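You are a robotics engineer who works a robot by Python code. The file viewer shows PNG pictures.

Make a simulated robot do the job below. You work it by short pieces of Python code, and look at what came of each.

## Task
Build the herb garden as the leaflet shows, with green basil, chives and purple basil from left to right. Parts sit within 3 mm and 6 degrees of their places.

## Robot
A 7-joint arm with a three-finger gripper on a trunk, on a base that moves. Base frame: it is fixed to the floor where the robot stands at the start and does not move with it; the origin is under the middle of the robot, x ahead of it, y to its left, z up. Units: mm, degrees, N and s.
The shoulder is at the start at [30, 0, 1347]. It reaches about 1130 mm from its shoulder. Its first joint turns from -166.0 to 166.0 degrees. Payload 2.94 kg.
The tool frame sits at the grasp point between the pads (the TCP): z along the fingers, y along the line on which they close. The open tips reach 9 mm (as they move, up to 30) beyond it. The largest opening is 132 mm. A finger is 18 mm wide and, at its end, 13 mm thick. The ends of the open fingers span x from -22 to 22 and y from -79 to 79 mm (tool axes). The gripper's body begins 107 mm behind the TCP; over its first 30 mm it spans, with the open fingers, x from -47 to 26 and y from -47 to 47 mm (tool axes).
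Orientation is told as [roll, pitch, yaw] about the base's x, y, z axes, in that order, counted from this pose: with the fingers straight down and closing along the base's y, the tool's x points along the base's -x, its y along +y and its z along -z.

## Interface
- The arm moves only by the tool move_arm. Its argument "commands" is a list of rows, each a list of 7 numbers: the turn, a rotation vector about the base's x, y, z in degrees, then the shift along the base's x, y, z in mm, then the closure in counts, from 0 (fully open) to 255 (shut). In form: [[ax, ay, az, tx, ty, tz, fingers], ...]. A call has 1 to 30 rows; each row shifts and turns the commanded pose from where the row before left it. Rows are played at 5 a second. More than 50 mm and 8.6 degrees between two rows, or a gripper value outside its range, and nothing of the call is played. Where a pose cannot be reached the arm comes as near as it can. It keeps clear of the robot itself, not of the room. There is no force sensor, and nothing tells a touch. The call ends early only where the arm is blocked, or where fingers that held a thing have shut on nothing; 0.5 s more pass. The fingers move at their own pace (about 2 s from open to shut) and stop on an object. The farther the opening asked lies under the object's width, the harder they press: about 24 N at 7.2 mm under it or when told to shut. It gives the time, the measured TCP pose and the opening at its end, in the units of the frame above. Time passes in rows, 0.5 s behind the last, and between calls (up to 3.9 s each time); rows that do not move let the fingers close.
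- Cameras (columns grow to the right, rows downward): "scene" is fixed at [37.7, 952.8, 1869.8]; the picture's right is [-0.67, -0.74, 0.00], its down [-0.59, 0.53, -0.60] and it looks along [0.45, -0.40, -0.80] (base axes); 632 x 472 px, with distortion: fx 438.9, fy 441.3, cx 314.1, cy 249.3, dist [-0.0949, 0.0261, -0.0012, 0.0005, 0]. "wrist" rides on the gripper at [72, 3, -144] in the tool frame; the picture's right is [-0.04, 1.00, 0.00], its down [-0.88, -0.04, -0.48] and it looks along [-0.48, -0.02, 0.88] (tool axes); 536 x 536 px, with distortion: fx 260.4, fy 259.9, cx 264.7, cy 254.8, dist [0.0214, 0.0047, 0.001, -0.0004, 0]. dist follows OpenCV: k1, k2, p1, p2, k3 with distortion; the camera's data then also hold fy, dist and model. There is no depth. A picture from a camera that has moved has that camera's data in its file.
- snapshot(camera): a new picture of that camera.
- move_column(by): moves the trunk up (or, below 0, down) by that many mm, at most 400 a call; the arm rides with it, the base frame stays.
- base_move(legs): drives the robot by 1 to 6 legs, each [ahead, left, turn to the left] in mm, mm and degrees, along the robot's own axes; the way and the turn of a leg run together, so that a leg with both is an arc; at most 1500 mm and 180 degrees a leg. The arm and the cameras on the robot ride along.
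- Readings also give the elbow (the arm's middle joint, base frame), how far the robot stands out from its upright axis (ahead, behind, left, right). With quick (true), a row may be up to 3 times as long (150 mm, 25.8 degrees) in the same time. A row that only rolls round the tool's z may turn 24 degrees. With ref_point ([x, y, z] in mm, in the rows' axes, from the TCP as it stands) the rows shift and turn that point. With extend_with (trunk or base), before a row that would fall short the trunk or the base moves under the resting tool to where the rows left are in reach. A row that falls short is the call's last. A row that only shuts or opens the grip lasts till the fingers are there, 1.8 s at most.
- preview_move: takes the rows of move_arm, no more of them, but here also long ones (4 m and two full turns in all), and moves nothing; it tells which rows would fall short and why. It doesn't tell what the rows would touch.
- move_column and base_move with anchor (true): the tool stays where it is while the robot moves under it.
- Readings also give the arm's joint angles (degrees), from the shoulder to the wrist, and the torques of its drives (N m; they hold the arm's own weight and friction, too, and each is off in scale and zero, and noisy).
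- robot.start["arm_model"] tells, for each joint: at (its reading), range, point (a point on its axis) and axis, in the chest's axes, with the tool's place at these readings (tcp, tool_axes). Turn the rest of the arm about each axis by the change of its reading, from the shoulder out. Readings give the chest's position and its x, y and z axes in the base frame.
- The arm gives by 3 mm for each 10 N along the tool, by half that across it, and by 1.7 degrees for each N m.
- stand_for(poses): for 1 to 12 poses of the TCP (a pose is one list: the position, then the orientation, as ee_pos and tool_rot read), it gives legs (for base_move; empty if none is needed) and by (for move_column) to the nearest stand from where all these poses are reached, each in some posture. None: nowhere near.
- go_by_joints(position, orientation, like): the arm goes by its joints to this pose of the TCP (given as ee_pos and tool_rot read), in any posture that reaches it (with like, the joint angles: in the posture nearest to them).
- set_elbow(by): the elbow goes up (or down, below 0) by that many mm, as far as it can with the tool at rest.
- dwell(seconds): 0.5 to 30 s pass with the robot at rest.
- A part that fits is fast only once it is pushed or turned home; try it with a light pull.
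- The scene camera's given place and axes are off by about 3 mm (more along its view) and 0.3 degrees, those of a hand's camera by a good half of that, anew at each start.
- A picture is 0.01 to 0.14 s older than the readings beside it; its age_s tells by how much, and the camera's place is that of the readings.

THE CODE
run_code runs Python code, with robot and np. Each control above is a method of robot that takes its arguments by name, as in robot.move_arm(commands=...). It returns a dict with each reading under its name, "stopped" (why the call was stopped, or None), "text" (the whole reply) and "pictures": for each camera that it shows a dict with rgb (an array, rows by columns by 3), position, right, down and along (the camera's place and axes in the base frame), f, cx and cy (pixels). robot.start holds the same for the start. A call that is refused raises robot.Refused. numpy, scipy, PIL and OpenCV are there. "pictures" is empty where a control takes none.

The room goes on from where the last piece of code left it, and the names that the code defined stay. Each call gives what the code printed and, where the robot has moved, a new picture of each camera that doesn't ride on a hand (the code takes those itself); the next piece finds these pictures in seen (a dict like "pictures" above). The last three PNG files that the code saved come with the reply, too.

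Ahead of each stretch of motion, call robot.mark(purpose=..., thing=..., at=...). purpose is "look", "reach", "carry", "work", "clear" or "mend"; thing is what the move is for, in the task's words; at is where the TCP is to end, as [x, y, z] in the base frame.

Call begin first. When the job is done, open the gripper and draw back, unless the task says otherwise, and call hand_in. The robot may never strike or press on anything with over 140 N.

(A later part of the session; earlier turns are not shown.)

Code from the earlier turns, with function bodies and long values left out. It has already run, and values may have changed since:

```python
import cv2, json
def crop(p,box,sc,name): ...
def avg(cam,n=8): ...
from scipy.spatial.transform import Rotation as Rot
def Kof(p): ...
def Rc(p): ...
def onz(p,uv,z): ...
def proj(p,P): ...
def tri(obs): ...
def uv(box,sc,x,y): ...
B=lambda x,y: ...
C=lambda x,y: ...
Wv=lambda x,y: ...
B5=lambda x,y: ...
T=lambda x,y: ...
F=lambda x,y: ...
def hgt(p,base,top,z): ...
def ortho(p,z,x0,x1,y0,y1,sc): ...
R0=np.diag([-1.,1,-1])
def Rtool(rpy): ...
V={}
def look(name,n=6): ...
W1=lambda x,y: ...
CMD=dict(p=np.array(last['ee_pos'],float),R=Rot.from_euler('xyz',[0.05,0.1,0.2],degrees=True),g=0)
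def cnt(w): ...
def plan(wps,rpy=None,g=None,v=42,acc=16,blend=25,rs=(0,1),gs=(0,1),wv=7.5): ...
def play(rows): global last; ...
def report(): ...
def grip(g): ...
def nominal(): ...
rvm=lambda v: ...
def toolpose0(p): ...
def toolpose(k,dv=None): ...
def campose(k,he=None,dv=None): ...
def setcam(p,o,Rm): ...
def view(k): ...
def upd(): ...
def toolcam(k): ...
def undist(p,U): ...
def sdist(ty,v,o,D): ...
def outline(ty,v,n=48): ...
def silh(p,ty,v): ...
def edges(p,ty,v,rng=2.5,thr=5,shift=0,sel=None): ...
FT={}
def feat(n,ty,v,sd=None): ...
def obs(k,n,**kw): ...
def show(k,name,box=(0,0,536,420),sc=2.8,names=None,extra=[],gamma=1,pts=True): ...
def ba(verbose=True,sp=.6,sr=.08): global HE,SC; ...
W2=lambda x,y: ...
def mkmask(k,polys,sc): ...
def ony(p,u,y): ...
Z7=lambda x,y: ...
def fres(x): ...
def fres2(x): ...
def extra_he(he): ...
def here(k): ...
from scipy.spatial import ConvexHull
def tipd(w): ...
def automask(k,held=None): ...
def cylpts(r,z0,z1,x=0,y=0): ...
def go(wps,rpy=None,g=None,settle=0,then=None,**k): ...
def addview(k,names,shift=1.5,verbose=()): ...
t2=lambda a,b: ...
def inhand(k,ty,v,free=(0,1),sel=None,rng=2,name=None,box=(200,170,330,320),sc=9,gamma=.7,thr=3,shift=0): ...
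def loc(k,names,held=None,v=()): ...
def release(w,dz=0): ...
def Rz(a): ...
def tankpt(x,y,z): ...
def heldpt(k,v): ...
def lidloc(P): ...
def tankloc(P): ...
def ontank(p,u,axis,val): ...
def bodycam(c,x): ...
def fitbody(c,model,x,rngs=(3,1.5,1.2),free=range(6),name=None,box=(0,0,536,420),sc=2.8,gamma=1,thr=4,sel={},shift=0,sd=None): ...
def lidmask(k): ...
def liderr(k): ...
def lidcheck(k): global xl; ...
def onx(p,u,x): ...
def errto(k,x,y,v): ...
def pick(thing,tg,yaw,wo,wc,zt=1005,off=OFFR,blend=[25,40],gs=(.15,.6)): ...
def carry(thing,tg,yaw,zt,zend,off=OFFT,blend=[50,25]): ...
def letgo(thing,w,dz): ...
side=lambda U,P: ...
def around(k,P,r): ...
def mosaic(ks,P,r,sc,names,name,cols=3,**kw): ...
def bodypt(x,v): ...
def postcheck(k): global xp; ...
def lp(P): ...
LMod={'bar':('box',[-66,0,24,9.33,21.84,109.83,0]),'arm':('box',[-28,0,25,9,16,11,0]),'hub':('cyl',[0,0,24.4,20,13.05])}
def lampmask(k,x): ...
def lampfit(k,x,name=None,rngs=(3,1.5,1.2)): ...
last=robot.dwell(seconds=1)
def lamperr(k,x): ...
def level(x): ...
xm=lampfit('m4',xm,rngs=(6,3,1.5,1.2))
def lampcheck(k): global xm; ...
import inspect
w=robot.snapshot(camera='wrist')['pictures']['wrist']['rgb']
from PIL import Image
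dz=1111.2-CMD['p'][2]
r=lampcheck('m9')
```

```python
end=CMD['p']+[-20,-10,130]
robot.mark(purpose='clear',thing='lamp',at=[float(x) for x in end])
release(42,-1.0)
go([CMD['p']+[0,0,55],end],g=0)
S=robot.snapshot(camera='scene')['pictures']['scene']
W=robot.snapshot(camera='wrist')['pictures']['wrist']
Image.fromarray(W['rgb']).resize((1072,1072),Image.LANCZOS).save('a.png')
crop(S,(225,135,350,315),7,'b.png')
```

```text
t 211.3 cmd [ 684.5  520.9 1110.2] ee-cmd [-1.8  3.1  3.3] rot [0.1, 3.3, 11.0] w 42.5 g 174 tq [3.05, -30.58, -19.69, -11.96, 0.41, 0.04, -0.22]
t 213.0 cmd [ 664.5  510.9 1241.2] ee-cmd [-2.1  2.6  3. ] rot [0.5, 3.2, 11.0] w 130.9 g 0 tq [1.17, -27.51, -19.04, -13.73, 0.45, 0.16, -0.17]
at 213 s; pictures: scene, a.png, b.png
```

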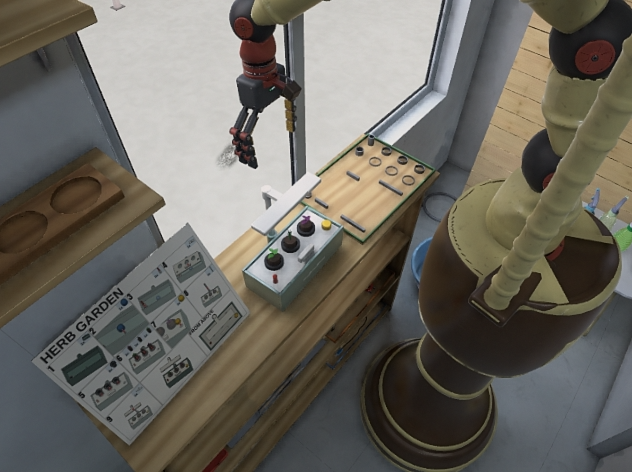

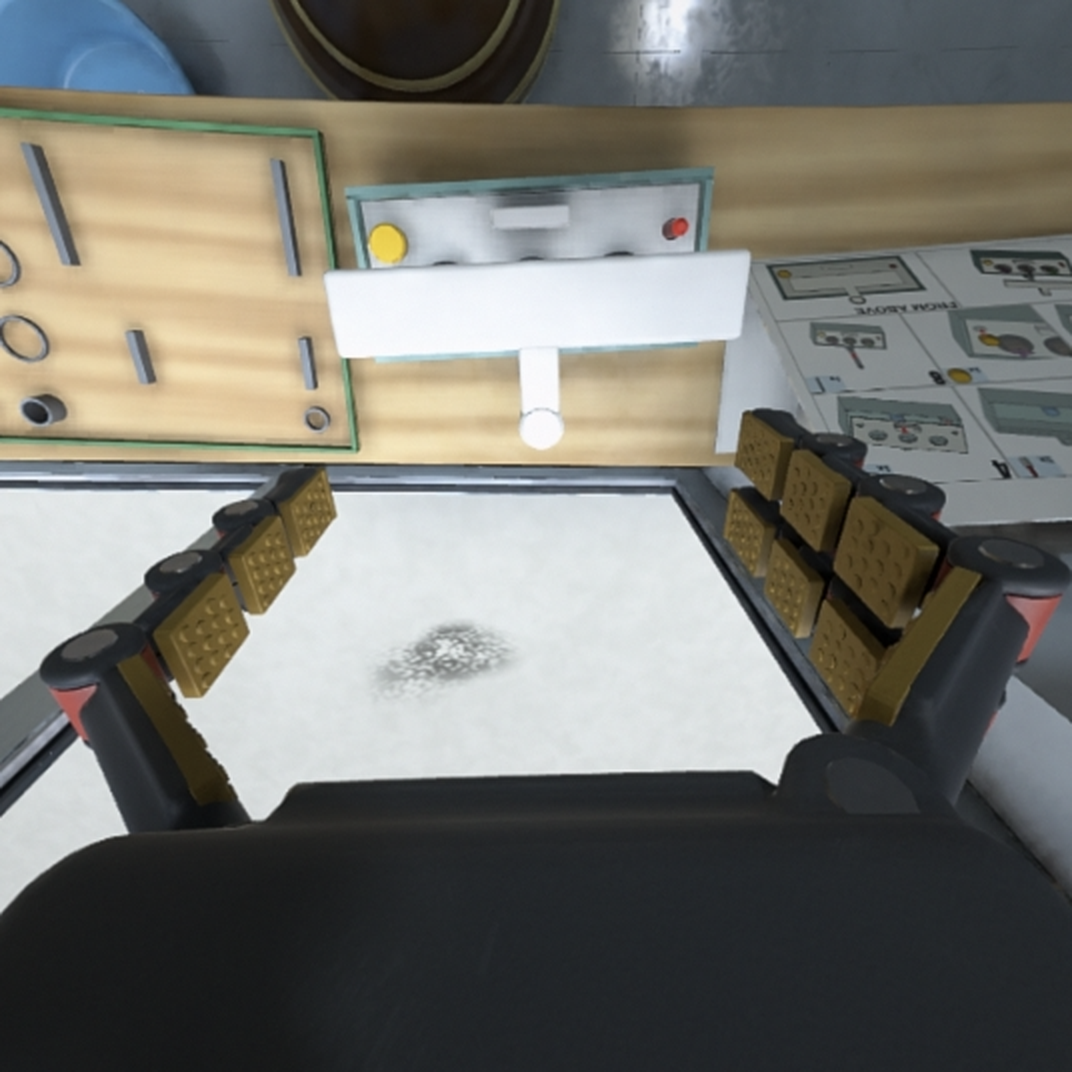

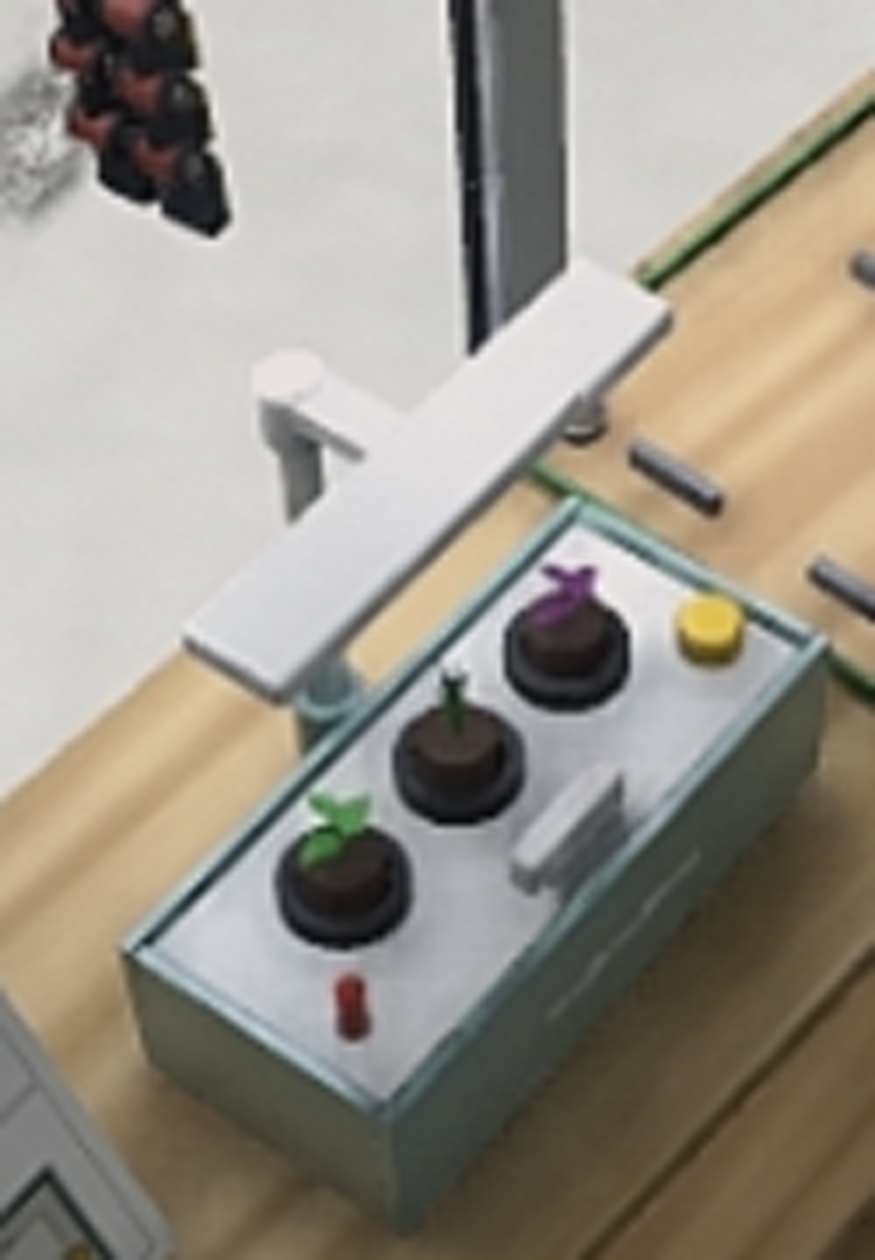

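```python
t9,R9=toolpose('m9');Rb=R9@R0@Rot.from_euler('xyz',xm[3:],degrees=True).as_matrix();c9=heldpt('m9',xm[:3])
xw=np.r_[c9,Rot.from_matrix(Rb).as_euler('xyz',degrees=True)]
print(xw.round(2).tolist())
look('fin');upd()
for k in ('m9','fin'):
    try:
        x=fitbody(V[k]['scene'],{'bar':LMod['bar']},xw,free=[0,1,2,5])
    except Exception as e: print(k,e)
a=V['m9']['scene']['rgb'].astype(float);b=V['fin']['scene']['rgb'].astype(float)
d=np.clip(128+2*(b-a),0,255).astype(np.uint8)[135:315,225:350]
Image.fromarray(d).resize((125*6,180*6),Image.LANCZOS).save('a.png')
crop(V['fin']['scene'],(25,215,260,450),5,'b.png')
```

```text
[681.47, 524.65, 1070.24, -0.1, -0.08, 11.14]
body [697.44, 509.08, 1050.5, -0.1, -0.08, 11.4] 118 0.14
body [704.61, 509.9, 1046.94, -0.1, -0.08, 12.91] 97 0.34
at 213 s; pictures: a.png, b.png
```

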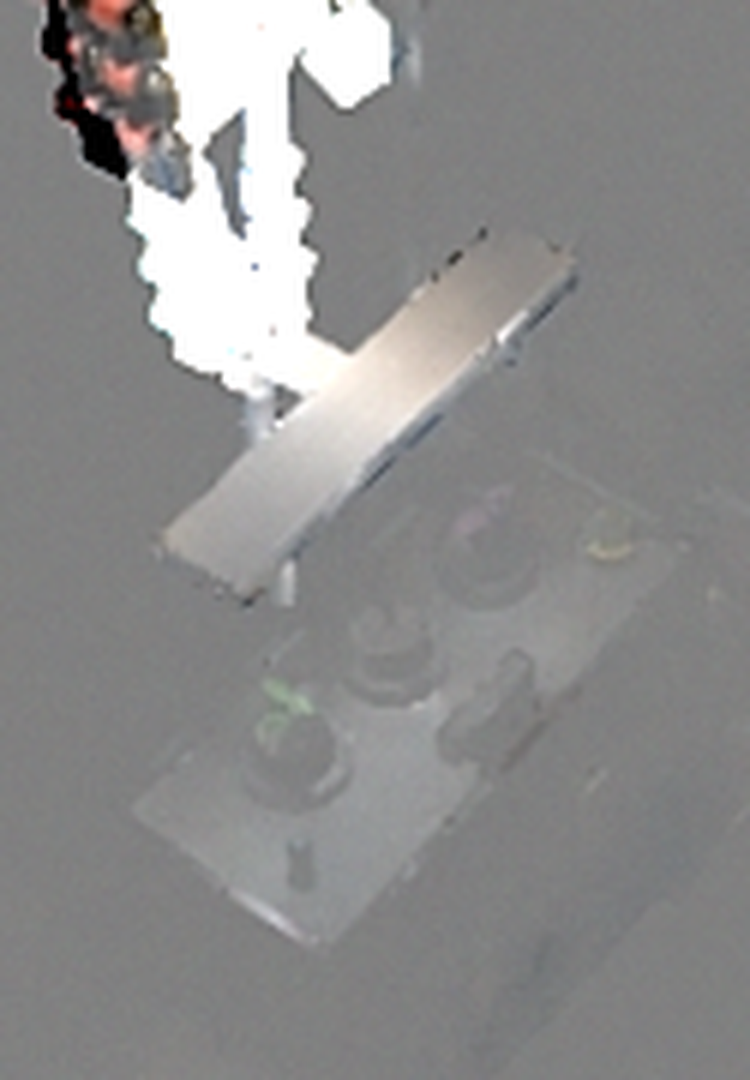

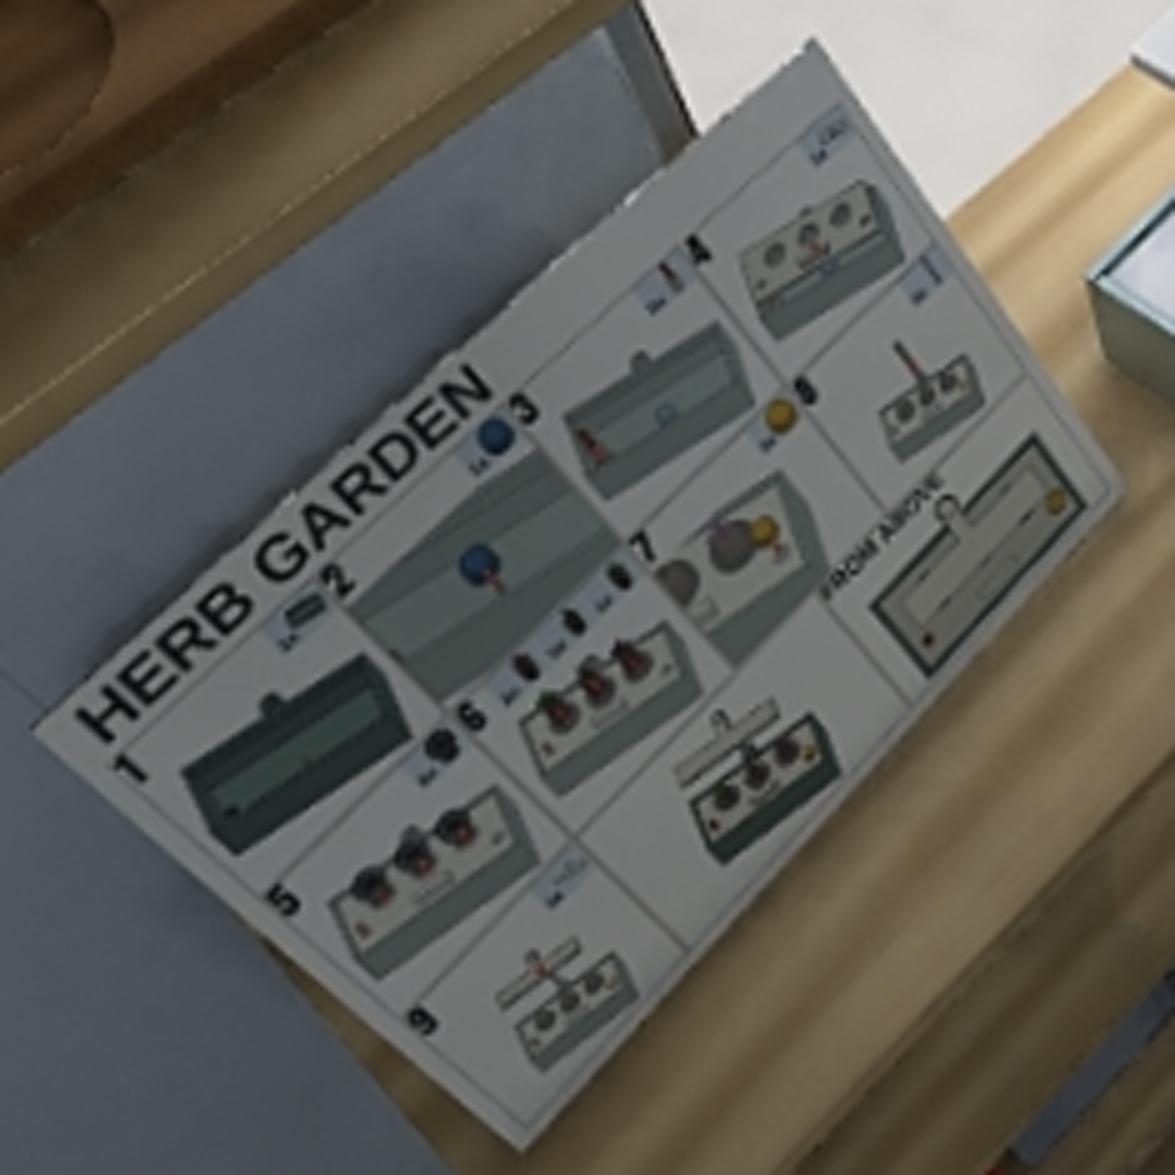

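```python
k='fin'
automask(k,None)
c=V[k];m=np.zeros((536,536),np.uint8)
for P in([bodypt(xw,[a,b,z]) for a in(-88,-44) for b in(-110,110) for z in(14,25)],[bodypt(xw,[a,b,25]) for a in(-50,14) for b in(-14,14)]):
    U=proj(c,P);cv2.fillConvexPoly(m,np.int32(U[ConvexHull(U).vertices].round()),1)
m0=V[k]['mask'].copy()
V[k]['mask']|=cv2.dilate(m,np.ones((7,7),np.uint8))>0
addview(k,['tank'])
c=dict(V[k]);c['mask']=m0
for fr in ([0,1,5],[0,1,2,5]):
    x=fitbody(c,LMod,xw,free=fr,name='a.png',box=(140,60,400,250),sc=4)
    print('tank frame',tankloc(x[:3]).round(2).tolist(),'yaw err',round(x[5]-FT['tank']['v'][6],2))
```

```text
HE [0.91, 0.14, 0.88, 0.05, 0.05, -0.05] [0.13, 0.11, 0.36, 0.02, 0.02, 0.02]
fin [0.03, 0.27, -0.03, 0.03, -0.0, 0.02]
body [681.71, 524.26, 1070.24, -0.1, -0.08, 11.12] 183 0.21
tank frame [80.5, -0.06, 1070.24] yaw err -0.15
body [681.81, 524.35, 1069.53, -0.1, -0.08, 11.12] 187 0.17
tank frame [80.61, 0.0, 1069.53] yaw err -0.15
at 213 s; pictures: a.png
```

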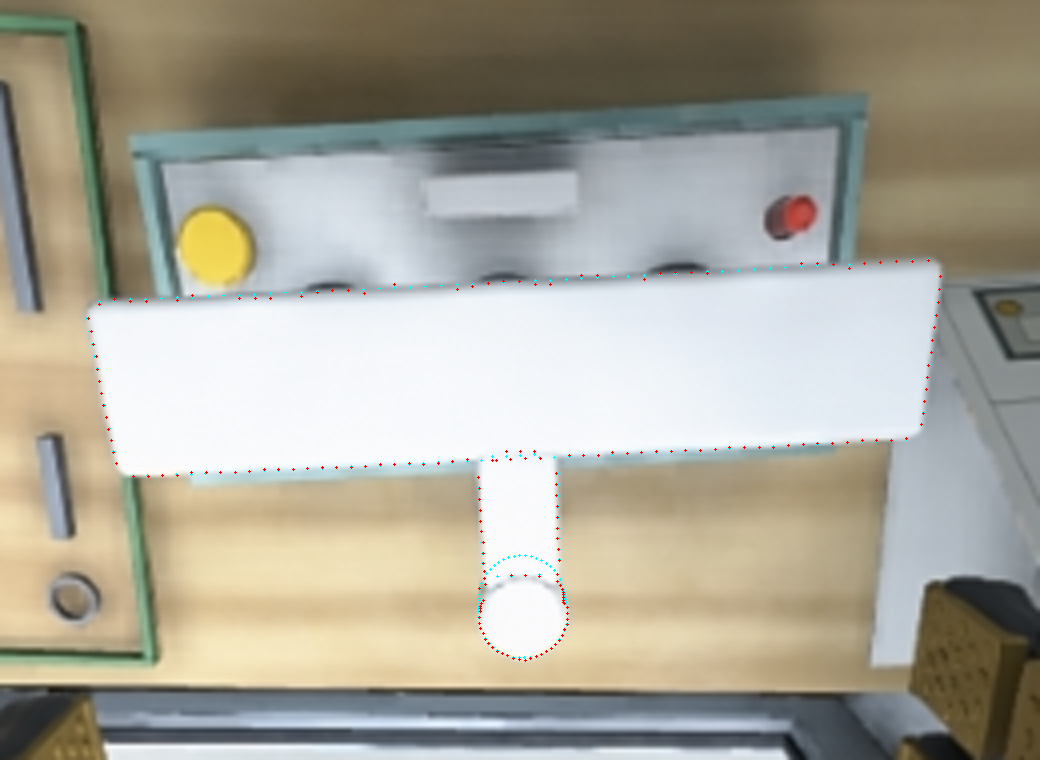

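Request:
hand_in()

```text
Handed in.
```

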